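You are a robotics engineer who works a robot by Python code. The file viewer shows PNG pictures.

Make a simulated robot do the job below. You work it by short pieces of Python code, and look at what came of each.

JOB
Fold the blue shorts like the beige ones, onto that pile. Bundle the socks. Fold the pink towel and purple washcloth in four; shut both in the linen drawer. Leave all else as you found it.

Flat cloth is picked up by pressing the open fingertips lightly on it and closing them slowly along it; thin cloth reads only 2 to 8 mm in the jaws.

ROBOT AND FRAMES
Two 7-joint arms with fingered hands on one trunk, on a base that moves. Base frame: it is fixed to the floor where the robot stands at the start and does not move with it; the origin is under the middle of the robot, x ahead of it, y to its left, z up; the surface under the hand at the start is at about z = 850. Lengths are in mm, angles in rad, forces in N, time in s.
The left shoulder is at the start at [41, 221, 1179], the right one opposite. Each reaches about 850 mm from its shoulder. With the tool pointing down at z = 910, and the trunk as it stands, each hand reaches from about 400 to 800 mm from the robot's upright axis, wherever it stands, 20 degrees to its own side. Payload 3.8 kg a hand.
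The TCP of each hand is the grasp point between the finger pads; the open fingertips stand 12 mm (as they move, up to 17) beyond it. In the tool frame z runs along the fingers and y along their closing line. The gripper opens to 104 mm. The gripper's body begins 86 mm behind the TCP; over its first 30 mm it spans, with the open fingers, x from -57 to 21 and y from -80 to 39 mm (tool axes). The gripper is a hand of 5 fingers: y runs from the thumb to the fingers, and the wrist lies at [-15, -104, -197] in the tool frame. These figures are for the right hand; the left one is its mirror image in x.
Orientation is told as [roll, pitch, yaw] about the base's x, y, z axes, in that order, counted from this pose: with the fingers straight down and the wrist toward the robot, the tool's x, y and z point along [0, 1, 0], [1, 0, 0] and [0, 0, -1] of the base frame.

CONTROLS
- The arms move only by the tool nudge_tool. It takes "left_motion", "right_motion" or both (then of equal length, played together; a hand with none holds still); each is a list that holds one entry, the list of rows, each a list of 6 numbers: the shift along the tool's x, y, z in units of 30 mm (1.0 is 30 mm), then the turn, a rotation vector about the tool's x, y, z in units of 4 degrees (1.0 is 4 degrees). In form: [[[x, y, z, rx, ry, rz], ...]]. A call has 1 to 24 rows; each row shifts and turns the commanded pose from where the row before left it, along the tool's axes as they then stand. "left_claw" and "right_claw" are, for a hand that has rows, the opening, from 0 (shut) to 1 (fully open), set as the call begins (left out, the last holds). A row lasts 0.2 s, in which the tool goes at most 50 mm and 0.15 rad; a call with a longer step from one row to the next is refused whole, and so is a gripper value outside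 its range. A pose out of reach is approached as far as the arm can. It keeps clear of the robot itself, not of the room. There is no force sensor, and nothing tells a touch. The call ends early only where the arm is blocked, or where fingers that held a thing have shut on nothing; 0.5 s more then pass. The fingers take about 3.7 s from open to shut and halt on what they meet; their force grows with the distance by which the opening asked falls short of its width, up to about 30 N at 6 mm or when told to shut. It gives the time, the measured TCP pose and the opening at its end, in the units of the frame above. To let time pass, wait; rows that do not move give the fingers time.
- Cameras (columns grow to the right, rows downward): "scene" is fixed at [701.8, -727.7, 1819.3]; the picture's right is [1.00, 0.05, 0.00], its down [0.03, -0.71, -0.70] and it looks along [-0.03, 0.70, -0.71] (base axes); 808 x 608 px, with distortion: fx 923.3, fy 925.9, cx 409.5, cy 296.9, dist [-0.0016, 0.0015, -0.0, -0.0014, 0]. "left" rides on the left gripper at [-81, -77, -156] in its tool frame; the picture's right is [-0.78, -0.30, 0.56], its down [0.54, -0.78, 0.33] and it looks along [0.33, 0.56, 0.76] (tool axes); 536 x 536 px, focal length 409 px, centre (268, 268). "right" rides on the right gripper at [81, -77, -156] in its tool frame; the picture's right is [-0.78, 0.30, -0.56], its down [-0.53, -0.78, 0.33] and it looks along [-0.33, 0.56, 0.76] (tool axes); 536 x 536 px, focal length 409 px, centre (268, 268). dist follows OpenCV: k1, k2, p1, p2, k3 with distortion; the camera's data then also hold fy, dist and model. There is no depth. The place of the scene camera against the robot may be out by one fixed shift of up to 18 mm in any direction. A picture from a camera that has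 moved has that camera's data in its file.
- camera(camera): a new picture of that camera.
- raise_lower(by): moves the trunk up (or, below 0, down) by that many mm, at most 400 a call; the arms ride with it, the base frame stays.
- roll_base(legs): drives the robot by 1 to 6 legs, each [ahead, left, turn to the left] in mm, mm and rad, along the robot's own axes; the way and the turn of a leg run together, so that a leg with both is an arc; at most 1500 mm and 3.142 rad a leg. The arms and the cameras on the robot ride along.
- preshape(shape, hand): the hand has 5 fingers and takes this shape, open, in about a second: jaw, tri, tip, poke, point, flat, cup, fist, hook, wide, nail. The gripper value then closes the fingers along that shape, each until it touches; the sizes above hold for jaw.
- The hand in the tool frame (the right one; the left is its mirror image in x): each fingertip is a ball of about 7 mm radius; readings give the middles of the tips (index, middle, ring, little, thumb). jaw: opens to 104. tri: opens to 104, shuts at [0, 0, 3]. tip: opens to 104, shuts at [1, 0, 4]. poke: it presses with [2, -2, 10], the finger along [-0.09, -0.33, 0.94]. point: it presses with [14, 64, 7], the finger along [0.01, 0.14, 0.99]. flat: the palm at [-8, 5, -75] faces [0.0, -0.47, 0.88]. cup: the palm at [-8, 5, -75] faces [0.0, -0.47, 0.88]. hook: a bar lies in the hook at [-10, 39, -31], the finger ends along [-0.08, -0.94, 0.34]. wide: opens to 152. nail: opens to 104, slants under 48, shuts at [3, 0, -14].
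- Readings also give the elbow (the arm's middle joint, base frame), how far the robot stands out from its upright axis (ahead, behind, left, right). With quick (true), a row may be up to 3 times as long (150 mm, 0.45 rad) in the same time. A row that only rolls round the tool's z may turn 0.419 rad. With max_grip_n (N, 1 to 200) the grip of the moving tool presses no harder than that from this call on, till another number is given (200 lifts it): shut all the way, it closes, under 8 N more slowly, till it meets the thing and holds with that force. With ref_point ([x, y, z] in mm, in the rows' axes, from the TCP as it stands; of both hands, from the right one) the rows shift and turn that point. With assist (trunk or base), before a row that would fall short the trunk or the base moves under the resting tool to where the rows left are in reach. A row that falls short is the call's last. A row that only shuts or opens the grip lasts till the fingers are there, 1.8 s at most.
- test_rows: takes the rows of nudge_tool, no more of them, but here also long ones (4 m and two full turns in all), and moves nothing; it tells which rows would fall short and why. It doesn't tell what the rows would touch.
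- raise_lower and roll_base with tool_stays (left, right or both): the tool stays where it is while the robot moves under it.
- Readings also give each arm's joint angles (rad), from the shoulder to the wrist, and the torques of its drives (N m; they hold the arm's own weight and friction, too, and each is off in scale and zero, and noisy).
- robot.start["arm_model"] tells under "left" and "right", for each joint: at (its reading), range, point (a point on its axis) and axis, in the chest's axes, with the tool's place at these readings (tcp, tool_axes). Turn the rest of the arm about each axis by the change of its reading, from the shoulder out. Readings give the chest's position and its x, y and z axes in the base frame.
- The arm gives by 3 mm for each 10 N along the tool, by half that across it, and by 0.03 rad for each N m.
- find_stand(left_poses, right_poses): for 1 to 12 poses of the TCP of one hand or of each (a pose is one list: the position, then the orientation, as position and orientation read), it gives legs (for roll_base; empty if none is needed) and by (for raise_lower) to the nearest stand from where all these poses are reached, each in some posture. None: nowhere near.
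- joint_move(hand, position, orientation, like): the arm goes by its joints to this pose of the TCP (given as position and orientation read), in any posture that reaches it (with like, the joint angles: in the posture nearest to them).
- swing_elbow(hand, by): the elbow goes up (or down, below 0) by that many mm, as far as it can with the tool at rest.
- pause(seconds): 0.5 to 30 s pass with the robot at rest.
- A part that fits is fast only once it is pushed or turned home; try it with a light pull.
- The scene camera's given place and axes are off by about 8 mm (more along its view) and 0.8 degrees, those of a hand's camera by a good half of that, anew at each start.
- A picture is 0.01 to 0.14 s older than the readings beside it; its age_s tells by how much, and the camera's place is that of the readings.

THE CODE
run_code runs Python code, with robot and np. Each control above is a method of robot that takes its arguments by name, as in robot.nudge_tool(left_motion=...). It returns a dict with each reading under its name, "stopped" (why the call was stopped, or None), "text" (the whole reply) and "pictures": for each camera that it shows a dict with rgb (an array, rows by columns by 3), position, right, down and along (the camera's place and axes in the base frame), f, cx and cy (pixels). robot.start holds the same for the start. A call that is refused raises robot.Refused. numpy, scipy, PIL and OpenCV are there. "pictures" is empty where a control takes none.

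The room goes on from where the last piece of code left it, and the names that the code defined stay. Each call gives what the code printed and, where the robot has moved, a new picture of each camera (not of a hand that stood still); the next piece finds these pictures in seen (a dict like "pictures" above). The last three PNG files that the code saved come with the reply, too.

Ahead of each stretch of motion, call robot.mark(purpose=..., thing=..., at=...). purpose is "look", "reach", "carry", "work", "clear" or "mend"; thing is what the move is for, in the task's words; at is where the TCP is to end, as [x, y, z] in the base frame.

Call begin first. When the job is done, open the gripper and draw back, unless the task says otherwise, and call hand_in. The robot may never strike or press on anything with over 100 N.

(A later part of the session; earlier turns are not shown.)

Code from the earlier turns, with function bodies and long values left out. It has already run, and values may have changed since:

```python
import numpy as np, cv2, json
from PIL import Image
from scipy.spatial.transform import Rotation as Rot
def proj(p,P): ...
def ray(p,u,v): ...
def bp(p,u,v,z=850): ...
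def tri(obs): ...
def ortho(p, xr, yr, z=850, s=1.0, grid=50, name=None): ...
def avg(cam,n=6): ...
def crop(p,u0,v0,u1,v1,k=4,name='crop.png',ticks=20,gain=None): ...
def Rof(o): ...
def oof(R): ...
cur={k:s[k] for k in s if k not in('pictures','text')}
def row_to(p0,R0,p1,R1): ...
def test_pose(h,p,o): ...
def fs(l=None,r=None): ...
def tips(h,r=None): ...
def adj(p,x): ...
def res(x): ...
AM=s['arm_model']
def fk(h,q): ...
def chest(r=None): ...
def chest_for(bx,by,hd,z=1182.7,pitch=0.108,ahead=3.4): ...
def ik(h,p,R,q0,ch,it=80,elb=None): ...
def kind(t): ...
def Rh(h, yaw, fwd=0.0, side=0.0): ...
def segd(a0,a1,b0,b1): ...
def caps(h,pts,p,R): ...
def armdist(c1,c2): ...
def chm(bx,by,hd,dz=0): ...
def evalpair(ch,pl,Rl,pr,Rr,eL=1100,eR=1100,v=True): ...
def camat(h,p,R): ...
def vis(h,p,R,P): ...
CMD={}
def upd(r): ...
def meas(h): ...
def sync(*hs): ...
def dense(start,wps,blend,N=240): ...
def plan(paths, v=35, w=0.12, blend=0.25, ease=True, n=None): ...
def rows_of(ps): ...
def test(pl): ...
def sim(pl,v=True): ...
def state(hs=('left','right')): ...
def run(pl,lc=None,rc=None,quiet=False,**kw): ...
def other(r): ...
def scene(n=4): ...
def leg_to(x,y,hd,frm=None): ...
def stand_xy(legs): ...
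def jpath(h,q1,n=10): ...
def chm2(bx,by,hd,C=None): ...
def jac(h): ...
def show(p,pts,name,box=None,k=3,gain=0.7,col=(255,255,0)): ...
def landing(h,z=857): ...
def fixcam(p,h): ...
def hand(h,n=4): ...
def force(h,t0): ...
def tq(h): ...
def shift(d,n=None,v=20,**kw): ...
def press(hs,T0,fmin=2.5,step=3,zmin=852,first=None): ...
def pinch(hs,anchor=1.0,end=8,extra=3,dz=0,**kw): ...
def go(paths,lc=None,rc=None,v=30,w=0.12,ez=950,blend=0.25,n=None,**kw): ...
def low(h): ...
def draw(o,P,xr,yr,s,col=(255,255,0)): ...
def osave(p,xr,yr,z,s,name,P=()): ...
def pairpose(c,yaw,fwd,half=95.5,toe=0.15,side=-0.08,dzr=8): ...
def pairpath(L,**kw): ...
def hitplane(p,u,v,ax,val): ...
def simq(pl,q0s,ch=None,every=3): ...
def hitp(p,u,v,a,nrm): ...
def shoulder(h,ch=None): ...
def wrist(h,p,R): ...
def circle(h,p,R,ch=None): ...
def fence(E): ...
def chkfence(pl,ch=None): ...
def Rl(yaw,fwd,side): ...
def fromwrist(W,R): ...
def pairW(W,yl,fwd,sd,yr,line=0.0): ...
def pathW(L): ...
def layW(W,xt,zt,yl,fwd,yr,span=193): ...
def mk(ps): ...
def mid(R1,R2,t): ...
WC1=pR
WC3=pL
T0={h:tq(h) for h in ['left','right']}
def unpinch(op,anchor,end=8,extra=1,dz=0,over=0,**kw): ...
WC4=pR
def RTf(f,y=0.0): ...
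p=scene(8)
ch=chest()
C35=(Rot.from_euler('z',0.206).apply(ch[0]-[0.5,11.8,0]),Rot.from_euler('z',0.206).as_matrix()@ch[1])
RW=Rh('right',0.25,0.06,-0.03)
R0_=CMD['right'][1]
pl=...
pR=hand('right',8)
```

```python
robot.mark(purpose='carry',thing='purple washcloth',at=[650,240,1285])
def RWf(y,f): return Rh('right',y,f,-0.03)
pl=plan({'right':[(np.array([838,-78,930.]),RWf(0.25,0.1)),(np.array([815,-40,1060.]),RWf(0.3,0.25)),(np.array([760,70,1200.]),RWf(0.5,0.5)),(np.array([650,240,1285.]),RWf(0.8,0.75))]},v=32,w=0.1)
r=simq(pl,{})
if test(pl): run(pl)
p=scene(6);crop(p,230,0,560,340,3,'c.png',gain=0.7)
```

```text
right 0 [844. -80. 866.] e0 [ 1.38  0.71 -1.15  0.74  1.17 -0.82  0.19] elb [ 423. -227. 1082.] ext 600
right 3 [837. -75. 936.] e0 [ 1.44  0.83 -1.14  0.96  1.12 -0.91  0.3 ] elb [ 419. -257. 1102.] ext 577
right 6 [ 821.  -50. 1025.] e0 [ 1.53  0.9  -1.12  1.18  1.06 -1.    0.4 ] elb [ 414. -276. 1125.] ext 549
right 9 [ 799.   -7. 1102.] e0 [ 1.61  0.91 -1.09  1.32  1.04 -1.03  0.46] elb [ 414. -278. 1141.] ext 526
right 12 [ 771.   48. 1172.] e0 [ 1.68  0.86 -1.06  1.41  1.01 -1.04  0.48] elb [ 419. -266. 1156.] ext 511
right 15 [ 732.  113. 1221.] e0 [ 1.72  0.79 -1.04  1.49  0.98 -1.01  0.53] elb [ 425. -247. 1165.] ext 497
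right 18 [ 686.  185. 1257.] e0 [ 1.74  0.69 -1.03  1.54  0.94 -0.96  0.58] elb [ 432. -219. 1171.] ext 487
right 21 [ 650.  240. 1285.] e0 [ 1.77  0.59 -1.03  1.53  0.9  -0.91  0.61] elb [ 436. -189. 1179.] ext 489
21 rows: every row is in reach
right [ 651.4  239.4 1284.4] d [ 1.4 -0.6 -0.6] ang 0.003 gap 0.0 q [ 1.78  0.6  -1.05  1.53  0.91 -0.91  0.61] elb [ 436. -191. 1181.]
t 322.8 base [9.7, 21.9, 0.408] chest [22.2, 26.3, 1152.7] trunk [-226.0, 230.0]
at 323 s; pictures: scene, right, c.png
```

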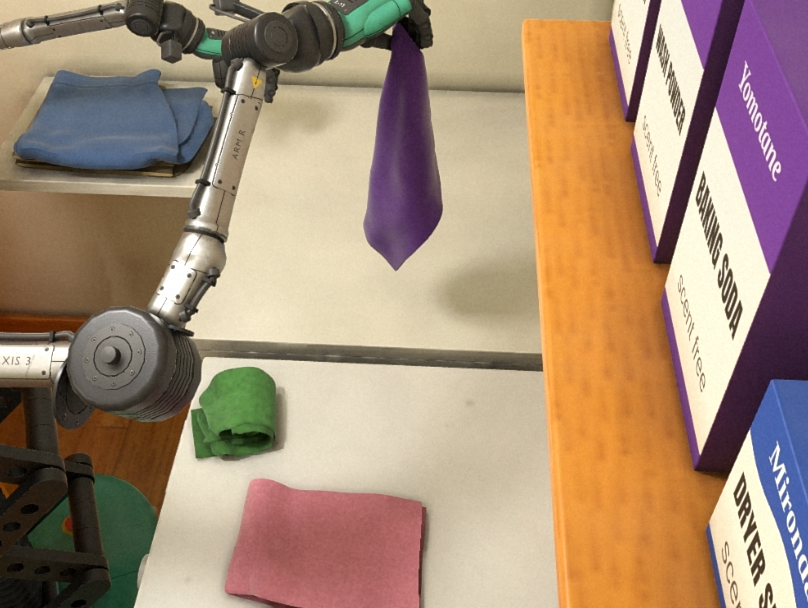

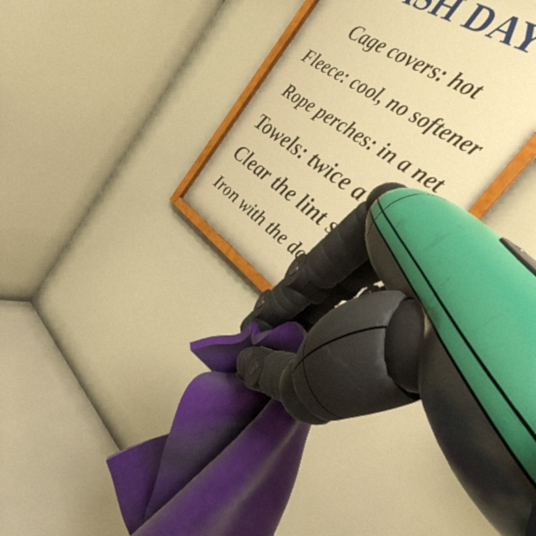

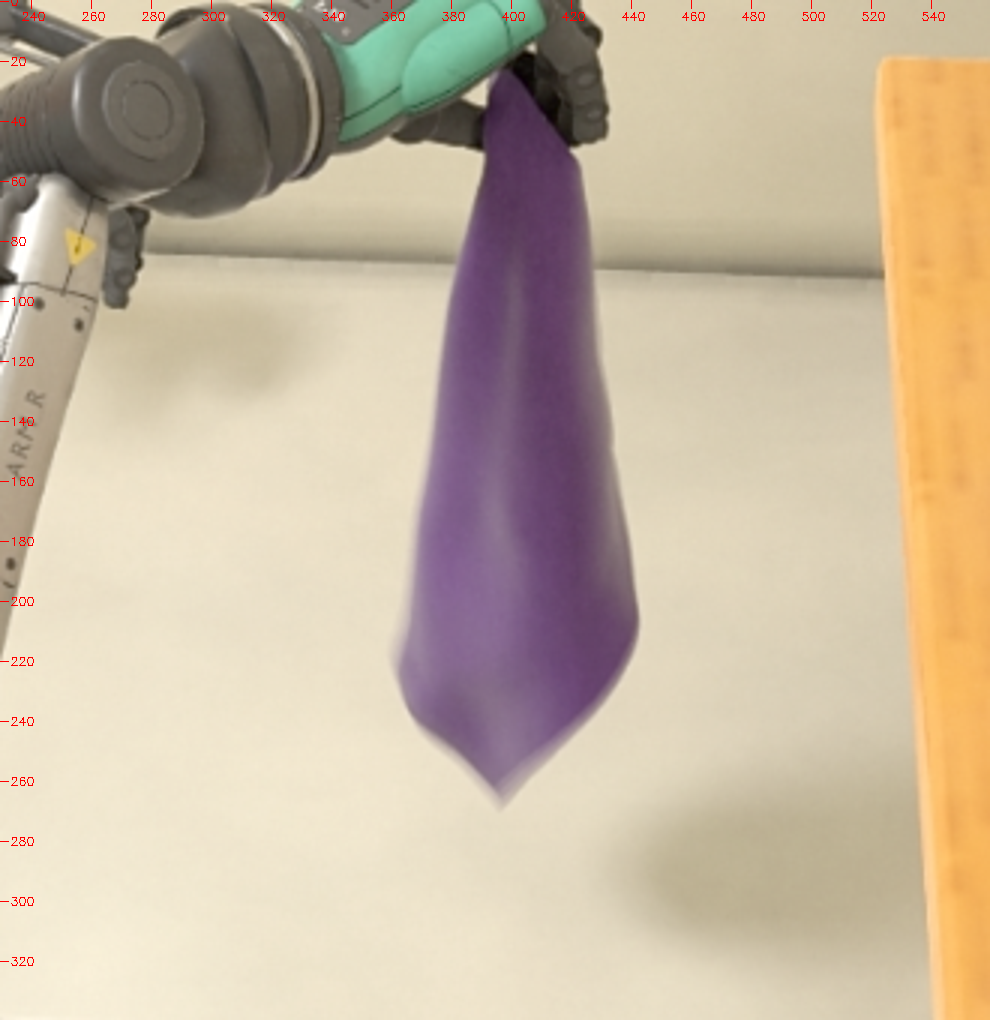

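```python
import time
for i in range(3):
    q=hand('right',1);s=scene(1)
    m=(q['rgb'][...,2].astype(int)>q['rgb'][...,1].astype(int)+12);m[:430]=0
    ys,xs=np.nonzero(m);k=np.argmin(xs);print(xs[k],ys[k])
    time.sleep(0.4)
pR=hand('right',4);p=scene(4)
crop(pR,80,300,340,536,4,'c1.png',gain=0.55)
d=ray(pR,108,460);B=np.array([651,239,1280.])
for t in range(380,480,15):
    X=pR['position']+t*d;print(t,X.round(),np.linalg.norm(X-B).round())
print('bottom',hitplane(p,396,268,1,240),hitplane(p,396,268,1,225))
```

```text
101 458
91 449
100 451
380 [ 728.  310. 1091.] 216.0
395 [ 738.  315. 1081.] 230.0
410 [ 748.  321. 1071.] 245.0
425 [ 757.  326. 1061.] 259.0
440 [ 767.  331. 1050.] 273.0
455 [ 777.  337. 1040.] 288.0
470 [ 787.  342. 1030.] 302.0
bottom [643. 240. 908.] [644. 225. 922.]
at 327 s; pictures: c1.png
```

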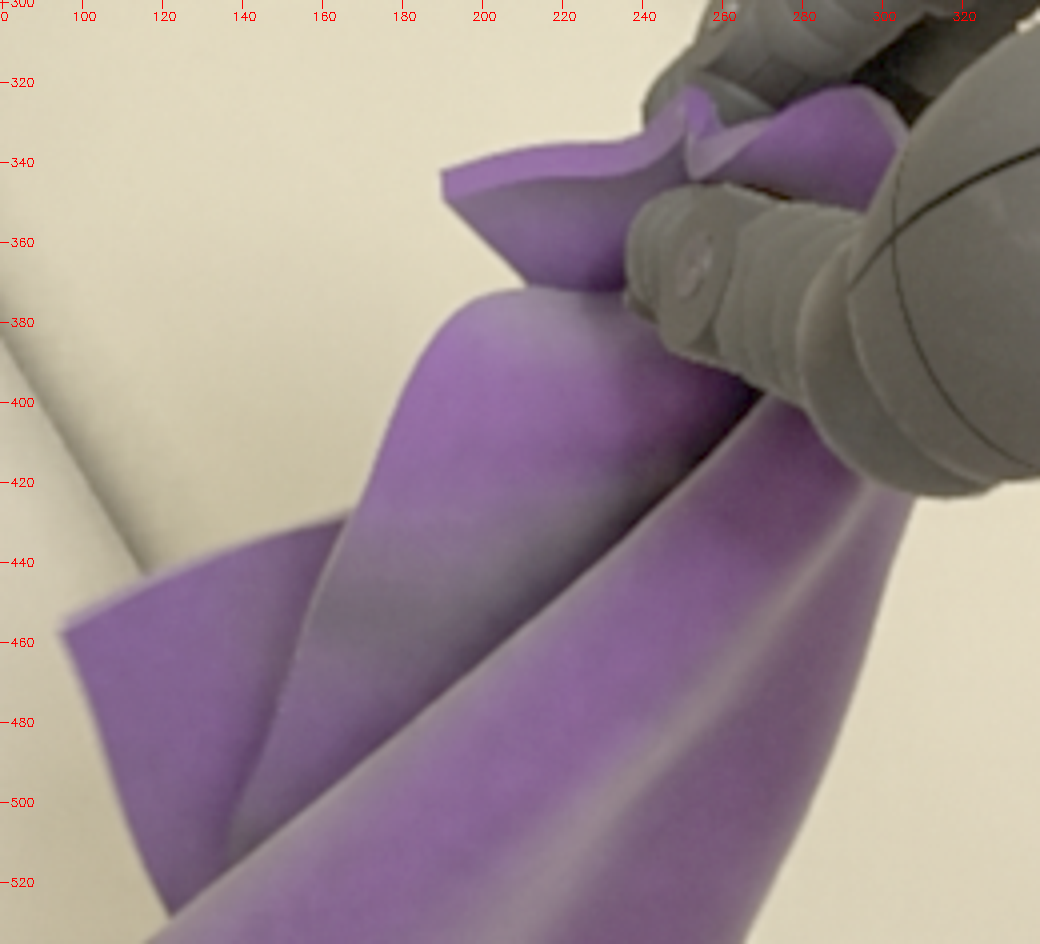

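```python
print(proj(pR,np.array([1000,797,850.])),pR['position'])
p=scene(2);crop(p,330,0,520,300,3,'c.png',gain=0.6)
```

```text
(array([ 38.347, 309.011]), np.float64(825.4483726271126)) [ 482.319  173.987 1346.58 ]
at 330 s; pictures: c.png
```

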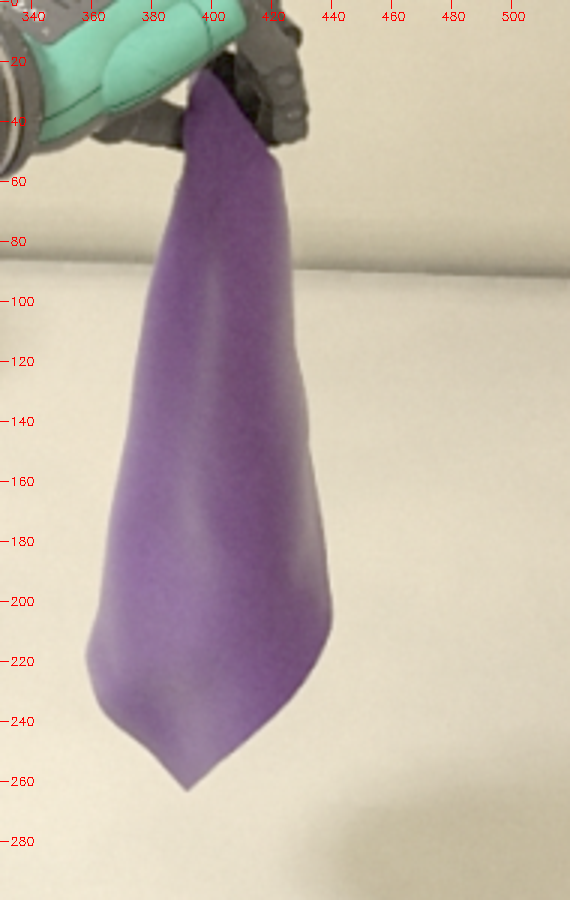

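```python
Pc=np.array([[x,y,z] for z in [900,950,1000,1050,1100,1150,1200] for x,y in [(620,260),(690,290),(650,300)]],float)
ch=chest();out=[]
for pos in [(560,430,1060),(560,450,1120),(540,420,1130),(600,450,1100),(520,400,1080)]:
  for yaw in [-1.1,-0.8,-0.5]:
    for f in [0.4,0.7,1.0]:
        R=Rh('left',yaw,f,0);ok,z=vis('left',np.array(pos,float),R,Pc)
        q,e,a,pts=ik('left',np.array(pos,float),R,cur['left_joint angles'],ch,elb=1130)
        out.append((ok.sum(),pos,yaw,f,round(e),q.round(2),pts[3].round(),ok.reshape(-1,3).sum(1)))
for o in sorted(out,key=lambda o:-o[0])[:14]: print(o)
print(AM['left']['range'])
```

```text
(np.int64(21), (560, 430, 1060), -0.8, 0.7, 0, array([ 1.61,  0.77, -1.39,  1.01,  2.72, -1.01, -1.36]), array([ 109.,  503., 1129.]), array([3, 3, 3, 3, 3, 3, 3]))
(np.int64(21), (560, 450, 1120), -0.8, 0.4, 0, array([ 1.56,  0.43, -0.55,  0.75,  1.63, -1.51, -0.98]), array([ 178.,  452., 1132.]), array([3, 3, 3, 3, 3, 3, 3]))
(np.int64(21), (560, 450, 1120), -0.8, 0.7, 0, array([ 1.57,  0.68, -1.04,  0.88,  2.39, -1.18, -1.18]), array([ 128.,  492., 1128.]), array([3, 3, 3, 3, 3, 3, 3]))
(np.int64(21), (540, 420, 1130), -0.8, 0.4, 0, array([ 1.56,  0.61, -0.81,  1.04,  1.88, -1.36, -0.83]), array([ 142.,  483., 1130.]), array([3, 3, 3, 3, 3, 3, 3]))
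(np.int64(21), (540, 420, 1130), -0.8, 0.7, 0, array([ 1.57,  0.81, -1.11,  1.15,  2.45, -1.05, -1.09]), array([  96.,  510., 1130.]), array([3, 3, 3, 3, 3, 3, 3]))
(np.int64(21), (540, 420, 1130), -0.5, 0.4, 0, array([ 1.56,  0.79, -0.95,  1.36,  1.76, -1.07, -0.44]), array([  98.,  509., 1130.]), array([3, 3, 3, 3, 3, 3, 3]))
(np.int64(21), (600, 450, 1100), -1.1, 0.4, 43, array([ 1.68,  0.3 , -0.62,  0.42,  1.7 , -1.64, -1.32]), array([ 203.,  423., 1162.]), array([3, 3, 3, 3, 3, 3, 3]))
(np.int64(21), (600, 450, 1100), -1.1, 0.7, 51, array([ 1.75,  0.24, -0.57,  0.06,  1.9 , -1.71, -1.52]), array([ 212.,  408., 1183.]), array([3, 3, 3, 3, 3, 3, 3]))
(np.int64(21), (520, 400, 1080), -0.5, 0.7, 0, array([ 1.56,  1.09, -1.33,  1.67,  2.31, -0.48, -0.82]), array([  19.,  534., 1130.]), array([3, 3, 3, 3, 3, 3, 3]))
(np.int64(20), (560, 430, 1060), -1.1, 1.0, 17, array([ 1.46,  0.34, -0.55,  0.32,  2.26, -1.67, -1.54]), array([ 192.,  432., 1101.]), array([3, 3, 3, 3, 3, 2, 3]))
(np.int64(20), (560, 430, 1060), -0.8, 1.0, 0, array([ 1.33,  0.74, -1.06,  0.99,  2.83, -1.04, -1.56]), array([ 103.,  496., 1074.]), array([2, 3, 3, 3, 3, 3, 3]))
(np.int64(20), (560, 450, 1120), -1.1, 0.4, 25, array([ 1.87,  0.22, -0.69,  0.06,  1.72, -1.77, -1.46]), array([ 210.,  399., 1216.]), array([3, 3, 3, 3, 2, 3, 3]))
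(np.int64(20), (560, 450, 1120), -1.1, 0.7, 23, array([ 1.77,  0.28, -0.58,  0.09,  1.93, -1.76, -1.48]), array([ 204.,  418., 1188.]), array([3, 3, 3, 3, 3, 2, 3]))
(np.int64(20), (560, 450, 1120), -1.1, 1.0, 25, array([ 1.55,  0.36, -0.48,  0.31,  2.19, -1.69, -1.44]), array([ 190.,  438., 1129.]), array([3, 3, 3, 3, 3, 3, 2]))
[[-1.15192, 2.96706], [-0.40143, 2.56563], [-2.56563, 2.56563], [0.03491, 2.51327], [-2.86234, 2.86234], [-2.00713, 2.00713], [-3.00197, 3.00197]]
at 330 s; pictures: none, as the robot has not moved
```

```python
robot.mark(purpose='reach',thing='washcloth corner',at=[540,420,1115])
RL=Rh('left',-0.5,0.4,0)
pl=plan({'left':[(np.array([540,420,1115.]),RL)]},v=30,w=0.1);r=simq(pl,{});chkfence(pl)
if test(pl): run(pl,lc=50)
pL=hand('left',2);pR=hand('right',2);p=scene(2)
Image.fromarray(np.clip(255*(pL['rgb']/255.)**0.65,0,255).astype(np.uint8)).resize((1072,1072),Image.BICUBIC).save('c.png')
```

```text
left 0 [386. 570. 966.] e0 [ 0.59  1.25 -0.32  1.93  1.02 -1.01  0.47] elb [ -76.  524. 1070.] ext 404
left 3 [ 423.  534. 1002.] e0 [ 0.77  1.12 -0.37  1.87  1.13 -1.07  0.24] elb [ -37.  522. 1052.] ext 417
left 6 [ 471.  487. 1048.] e0 [ 0.99  0.92 -0.44  1.73  1.27 -1.15 -0.04] elb [  26.  514. 1045.] ext 448
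left 9 [ 519.  440. 1095.] e0 [ 1.2   0.71 -0.5   1.51  1.4  -1.24 -0.32] elb [  95.  495. 1058.] ext 493
left 11 [ 540.  420. 1115.] e0 [ 1.3   0.62 -0.52  1.38  1.45 -1.28 -0.44] elb [ 125.  482. 1071.] ext 516
[(127, 404), (132, 406), (141, 410), (153, 417), (166, 425), (180, 436), (195, 448), (212, 461), (230, 476), (250, 493), (267, 507), (277, 516)]
11 rows: every row is in reach
left [ 541.2  420.1 1114.3] d [ 1.2  0.1 -0.7] ang 0.003 gap 47.6 q [ 1.29  0.61 -0.51  1.38  1.44 -1.28 -0.44] elb [ 126.  481. 1070.]
t 333.1 base [9.7, 21.9, 0.408] chest [22.3, 26.2, 1152.7] trunk [-226.0, 230.0]
at 333 s; pictures: scene, left, c.png
```

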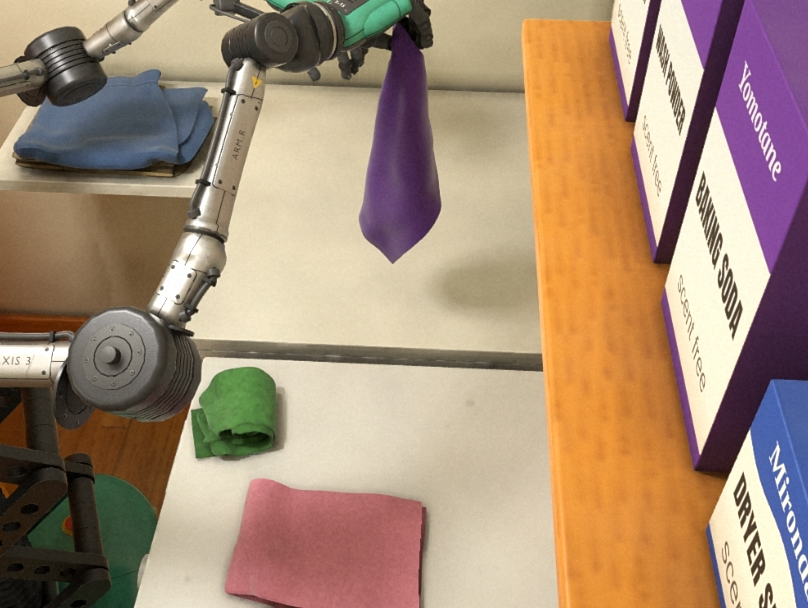

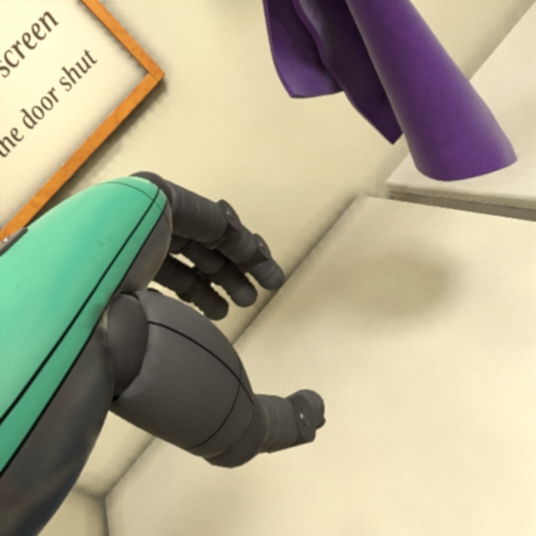

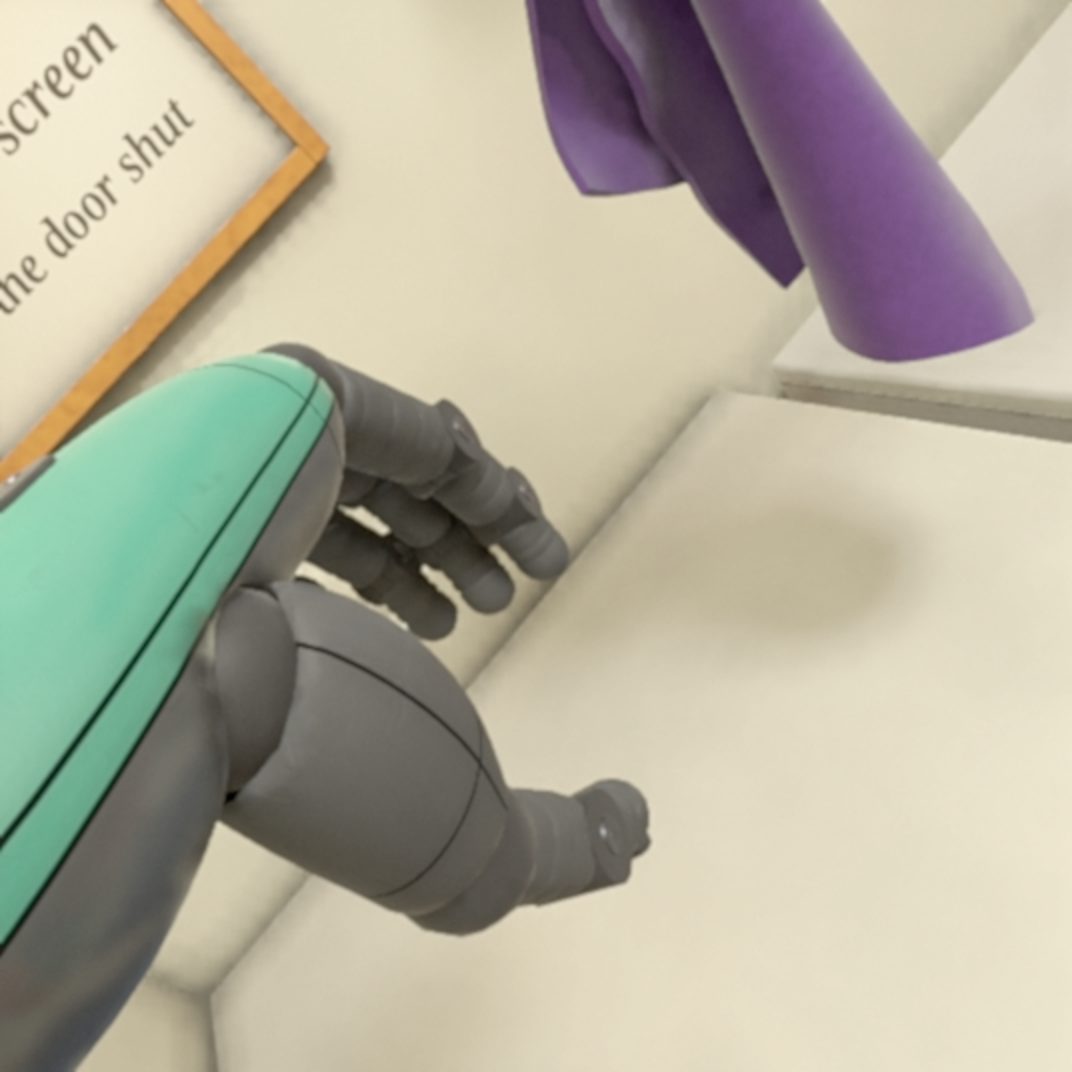

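```python
pL=hand('left',1);pR=hand('right',1);p=scene(1)
def purple(q): 
    a=q['rgb'].astype(int);return (a[...,2]>a[...,1]+12)
m=purple(pR);m[:430]=0;ys,xs=np.nonzero(m);k=np.argmin(xs);cR=(xs[k],ys[k])
m=purple(p);m[:,:330]=0;m[300:]=0;ys,xs=np.nonzero(m);k=np.argmax(ys);cS=(xs[k],ys[k])
print(cR,cS)
crop(pL,240,0,536,200,4,'c1.png',gain=0.5)
print('high',tri([(pL,292,97),(pR,*cR)]),'bottom',tri([(pL,517,160),(p,*cS)]))
d=ray(pL,393,144)
for t in range(240,400,20): X=pL['position']+t*d;print(t,X.round(),np.linalg.norm(X-B).round(),proj(p,X)[0].round())
```

```text
(np.int64(97), np.int64(452)) (np.int64(662), np.int64(299))
high (array([ 668.3,  286. , 1148.1]), array([0.8, 0.8])) bottom (array([873.5,  79.7, 915. ]), array([142.4, 142.4]))
240 [ 568.  302. 1118.] 193.0 [341. 118.]
260 [ 583.  292. 1109.] 192.0 [352. 129.]
280 [ 598.  283. 1100.] 193.0 [363. 139.]
300 [ 613.  273. 1090.] 196.0 [374. 149.]
320 [ 628.  264. 1081.] 202.0 [385. 160.]
340 [ 643.  254. 1072.] 209.0 [396. 170.]
360 [ 658.  245. 1063.] 217.0 [407. 180.]
380 [ 673.  236. 1054.] 227.0 [418. 191.]
at 333 s; pictures: c1.png
```

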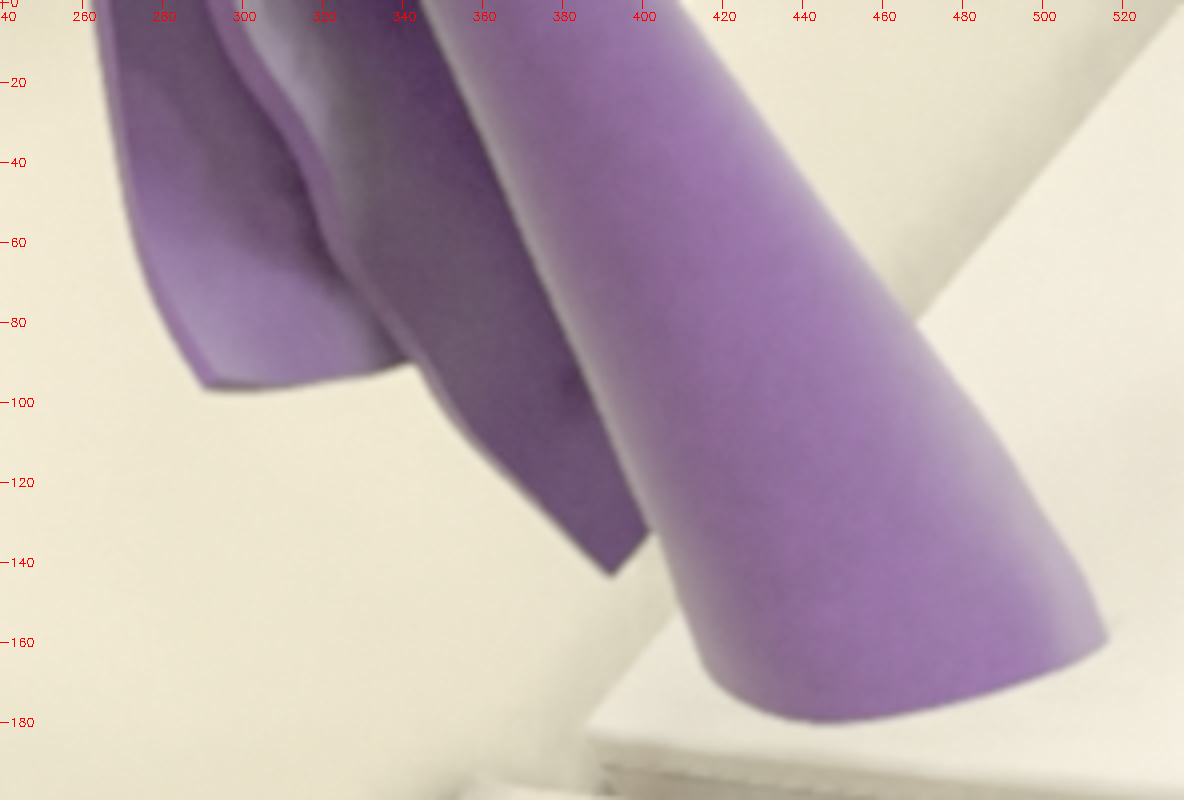

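```python
m=purple(p);m[:,:330]=0;m[:,480:]=0;m[300:]=0;ys,xs=np.nonzero(m);k=np.argmax(ys);cS=(xs[k],ys[k]);print(cS)
print('bottom',tri([(pL,517,160),(p,*cS)]))
crop(WC3,300,60,440,230,7,'c1.png',gain=0.5)
print('A',tri([(WC3,394.5,122.5),(WC1,324.5,125.5),(WC4,318,70.5)]))
print('bend1',tri([(WC3,381,164),(WC1,302,98),(WC4,283,42)]))
print('bend2',tri([(WC3,396,72),(WC1,356,114),(WC4,368,48)]))
```

```text
(np.int64(392), np.int64(261))
bottom (array([635.8, 175.1, 976.7]), array([7.5, 7.5]))
A (array([ 829.1, -168.9,  856.8]), array([2.3, 1.4, 1.4]))
bend1 (array([ 811.4, -126.8,  864. ]), array([4.5, 2.6, 2.1]))
bend2 (array([ 821.4, -185.8,  904.8]), array([3.7, 1.8, 2.1]))
at 333 s; pictures: c1.png
```

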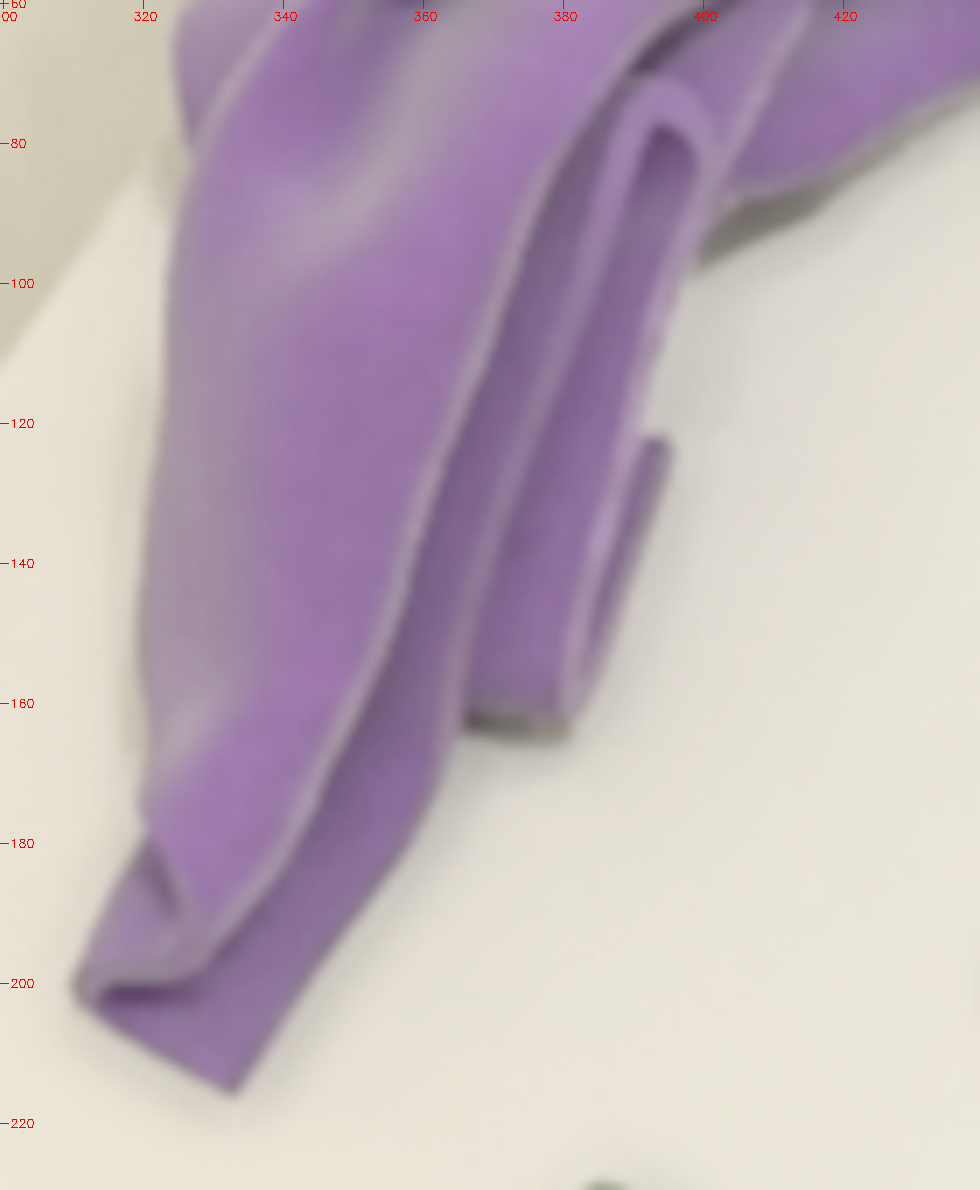

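```python
def nrm(v): return v/np.linalg.norm(v)
def edge_dir(o1,o2):
    n1=np.cross(ray(o1[0],*o1[1]),ray(o1[0],*o1[2]));n2=np.cross(ray(o2[0],*o2[1]),ray(o2[0],*o2[2]))
    d=nrm(np.cross(n1,n2));X=tri([(o1[0],*o1[1]),(o2[0],*o2[1])])[0]
    a=proj(o1[0],X+10*d)[0]-proj(o1[0],X)[0]
    if a@(np.array(o1[2])-np.array(o1[1]))<0:d=-d
    return X,d.round(2),round(np.degrees(np.arccos(abs(nrm(n1)@nrm(n2)))))
crop(pR,70,400,200,536,6,'c2.png',gain=0.5)
e1=edge_dir((pL,(291,96.5),(330,94)),(pR,(96,453),(118,520)));e2=edge_dir((pL,(291,96.5),(272,60)),(pR,(96,453),(140,432)))
print(e1,e2,nrm(np.cross(e1[1],e2[1])),e1[1]@e2[1])
```

```text
(array([ 667.8,  286. , 1148.4]), array([ 0.3 , -0.76, -0.58]), 57) (array([ 667.8,  286. , 1148.4]), array([ 0.34, -0.34,  0.88]), 36) [-0.872 -0.464  0.157] -0.1499999999999999
at 333 s; pictures: c2.png
```

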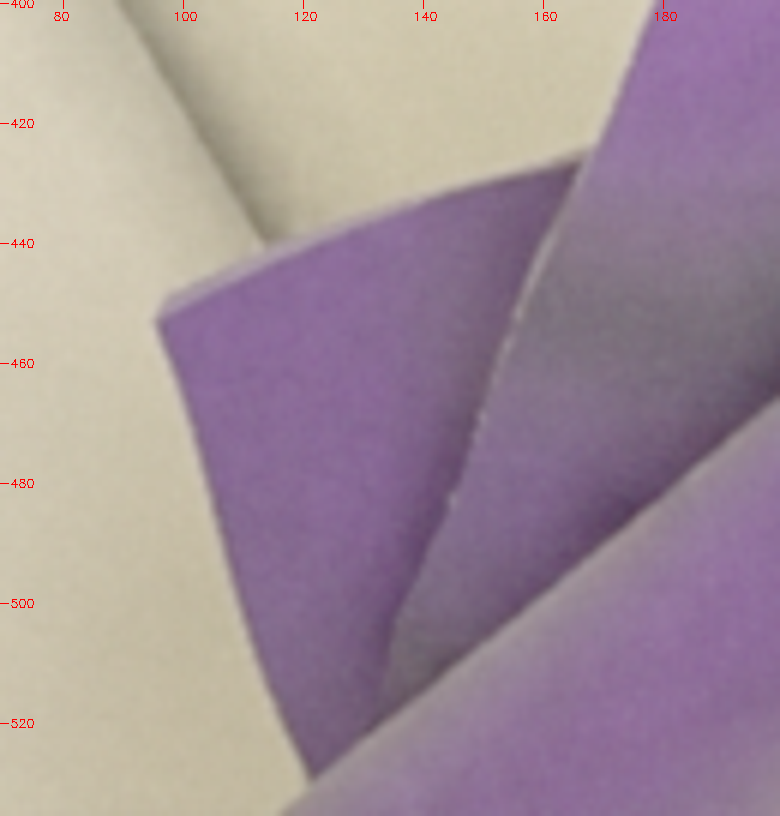

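```python
def on_curve(o,uv,q,poly):
    # point on the ray of o whose image in q lies on the polyline
    d=ray(o,*uv);ts=np.arange(150,500,0.5);X=o['position']+ts[:,None]*d;U,_=proj(q,X)
    P=np.array(poly,float);P=np.vstack([np.linspace(P[i],P[i+1],40) for i in range(len(P)-1)])
    D=np.linalg.norm(U[:,None]-P[None],axis=2).min(1);k=D.argmin();return X[k].round(),D[k].round(1)
rimL=[(292,-2),(305,25),(318,42),(324,62),(343,89),(356,108),(393,144)]
for uv in [(178,400),(160,440),(148,475),(135,505)]: print(on_curve(pR,uv,pL,rimL))
Cc=e1[0];E1=nrm(e1[1]);E2=nrm(e2[1]-(e2[1]@E1)*E1)
RC=Rh('left',0.42,0.0,-0.85);print(RC.round(2))
PC=Cc+14*E1+15*E2;print(PC)
pl=plan({'left':[(np.array([600,370,1150.]),mid(CMD['left'][1],RC,0.6)),(PC-55*RC[:,2],RC),(PC,RC)]},v=25,w=0.12)
pl['right']=[CMD['right']]*len(pl['left'])
r=simq(pl,{});test(pl)
```

```text
(array([ 669.,  264., 1215.]), np.float64(43.8))
(array([ 659.,  254., 1199.]), np.float64(10.0))
(array([ 664.,  249., 1176.]), np.float64(0.2))
(array([ 671.,  246., 1151.]), np.float64(0.2))
[[-0.27  0.91  0.31]
 [ 0.6   0.41 -0.69]
 [-0.75  0.   -0.66]]
[ 677.813  268.52  1152.298]
left 0 [ 540.  420. 1115.] e0 [ 1.29  0.61 -0.51  1.38  1.44 -1.28 -0.44] elb [ 126.  481. 1070.] ext 516
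left 3 [ 562.  401. 1128.] e0 [ 1.35  0.54 -0.54  1.32  1.38 -1.26 -0.17] elb [ 145.  470. 1079.] ext 527
left 6 [ 592.  377. 1145.] e0 [ 1.41  0.45 -0.57  1.23  1.29 -1.24  0.2 ] elb [ 169.  454. 1091.] ext 541
left 9 [ 632.  337. 1170.] e0 [ 1.51  0.32 -0.61  1.09  1.19 -1.22  0.57] elb [ 200.  425. 1114.] ext 561
left 12 [ 668.  290. 1172.] e0 [ 1.56  0.18 -0.65  0.97  1.1  -1.17  0.83] elb [ 223.  392. 1127.] ext 576
left 14 [ 678.  269. 1152.] e0 [ 1.53  0.15 -0.68  0.98  1.07 -1.13  0.86] elb [ 227.  384. 1117.] ext 575
right 0 [ 650.  240. 1285.] e0 [ 1.78  0.59 -1.05  1.53  0.9  -0.91  0.62] elb [ 436. -191. 1181.] ext 488
right 3 [ 650.  240. 1285.] e0 [ 1.78  0.59 -1.05  1.53  0.9  -0.91  0.62] elb [ 436. -191. 1181.] ext 488
right 6 [ 650.  240. 1285.] e0 [ 1.78  0.59 -1.05  1.53  0.9  -0.91  0.62] elb [ 436. -191. 1181.] ext 488
right 9 [ 650.  240. 1285.] e0 [ 1.78  0.59 -1.05  1.53  0.9  -0.91  0.62] elb [ 436. -191. 1181.] ext 488
right 12 [ 650.  240. 1285.] e0 [ 1.78  0.59 -1.05  1.53  0.9  -0.91  0.62] elb [ 436. -191. 1181.] ext 488
right 14 [ 650.  240. 1285.] e0 [ 1.78  0.59 -1.05  1.53  0.9  -0.91  0.62] elb [ 436. -191. 1181.] ext 488
gap 31
14 rows: every row is in reach
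at 333 s; pictures: scene
```

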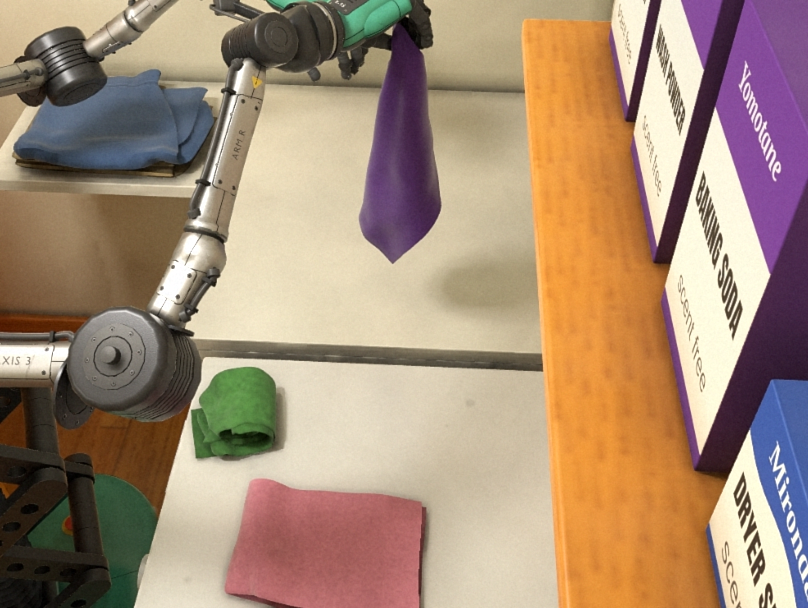

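```python
PC=Cc+10*E1+13*E2
robot.mark(purpose='reach',thing='washcloth corner',at=[round(float(v)) for v in PC])
go({'left':[(np.array([600,370,1150.]),mid(CMD['left'][1],RC,0.6)),(PC-60*RC[:,2],RC),(PC-35*RC[:,2],RC)]},v=25,w=0.12,lc=36)
pL=hand('left',1);pR=hand('right',1)
show(pL,[Cc,PC],'c1.png',box=(180,150,480,450),k=3,gain=0.55);show(pR,[Cc,PC]+list(tips('left')),'c2.png',box=(0,330,260,536),k=4,gain=0.55)
```

```text
left maxerr 0 min elbow z 1070 end q [ 1.56  0.19 -0.65  0.98  1.11 -1.18  0.82] elbow [ 222.  396. 1128.] ext 576
13 rows: every row is in reach
left [ 666.5  296.6 1174.8] d [ 1.4  0.1 -1.3] ang 0.005 gap 36.4 q [ 1.57  0.2  -0.66  0.97  1.12 -1.18  0.82] elb [ 221.  396. 1130.]
t 336.0 base [9.7, 21.9, 0.408] chest [22.0, 26.1, 1153.6] trunk [-226.0, 230.0]
at 336 s; pictures: scene, left, c1.png, c2.png
```

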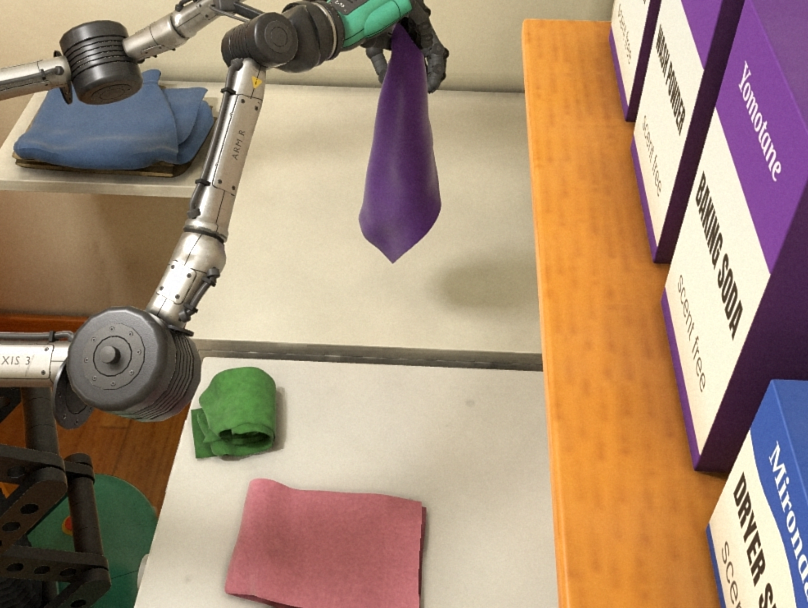

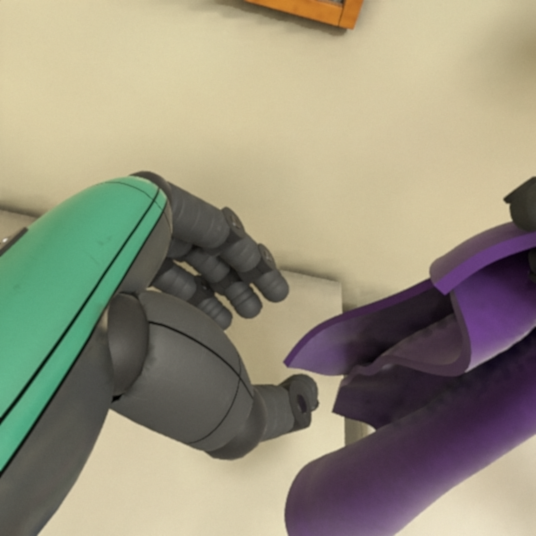

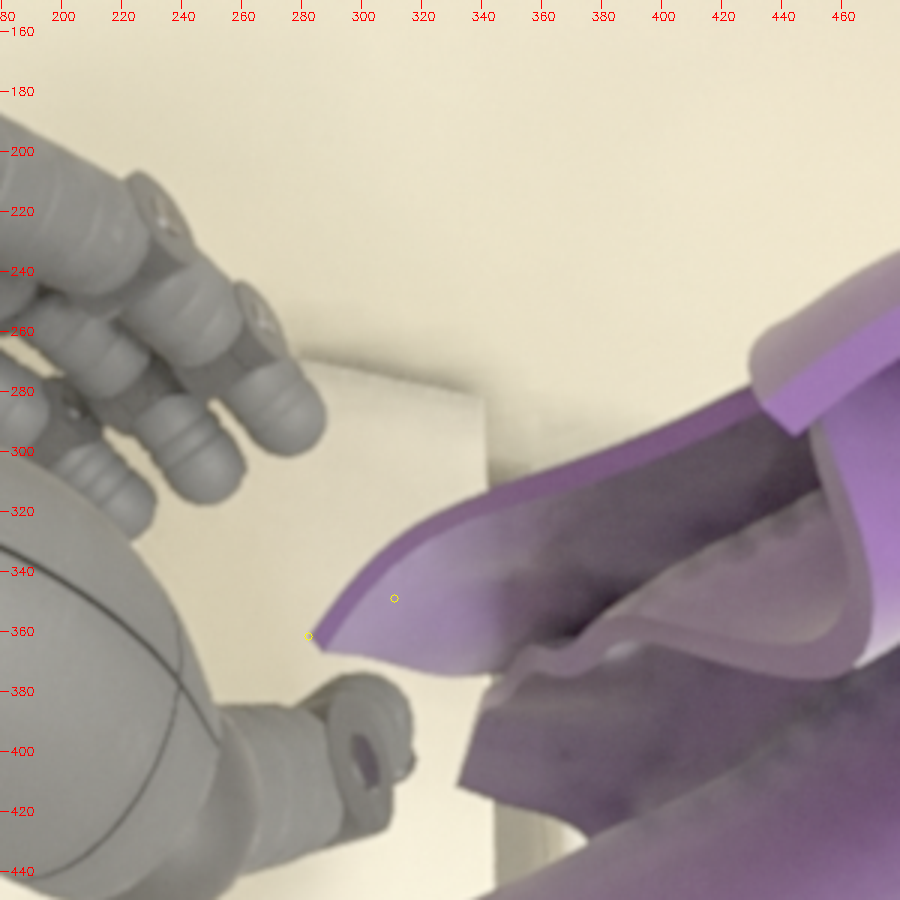

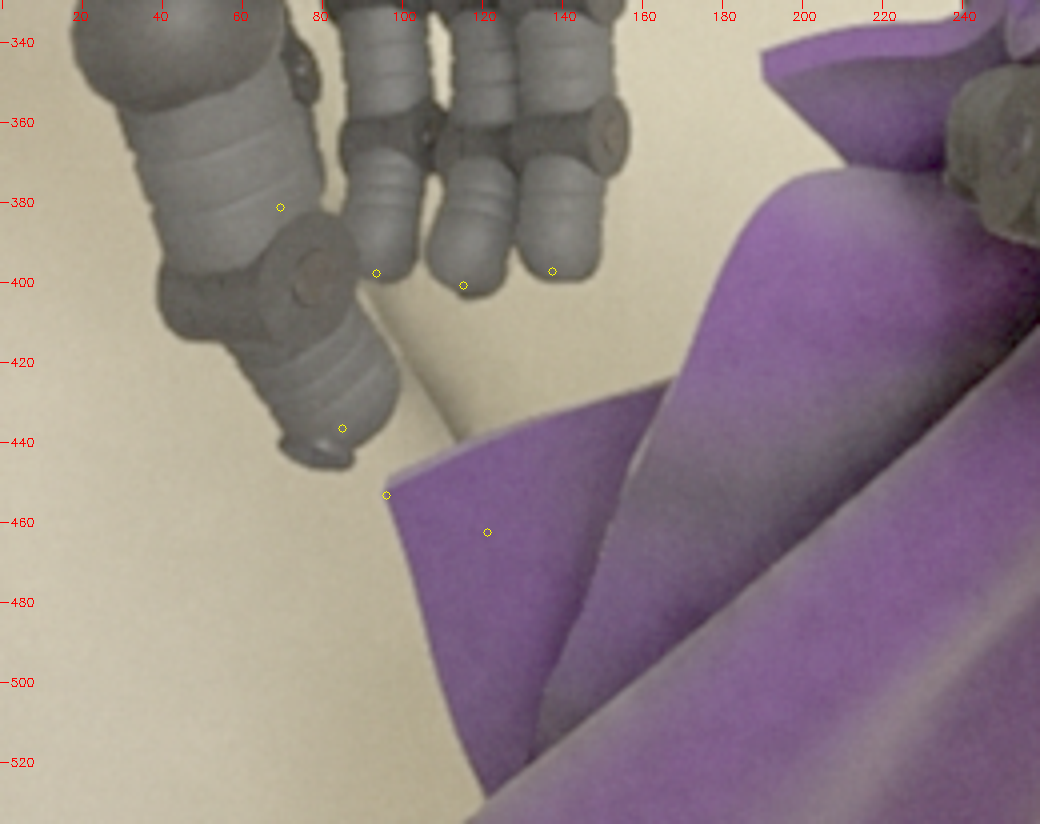

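```python
P0=CMD['left'][0];P1=PC+3*RC[:,2]
ps=[P0+(P1-P0)*t for t in [0,0.2,0.5,0.8,1]]
run({'left':[(x,RC) for x in ps]},quiet=True)
run({'left':[(P1,RC)]*8},lc=0,max_grip_n=12)
pL=hand('left',1);pR=hand('right',1)
crop(pL,180,200,480,470,3,'c1.png',gain=0.55);crop(pR,0,330,260,536,4,'c2.png',gain=0.55)
```

```text
left [ 677.8  269.8 1150.2] d [ 1.  -0.6 -0.8] ang 0.003 gap 0.0 q [ 1.52  0.16 -0.68  0.98  1.08 -1.12  0.86] elb [ 226.  385. 1117.]
t 340.5 base [9.7, 21.9, 0.408] chest [22.2, 26.1, 1153.6] trunk [-226.0, 230.0]
at 341 s; pictures: scene, left, c1.png, c2.png
```

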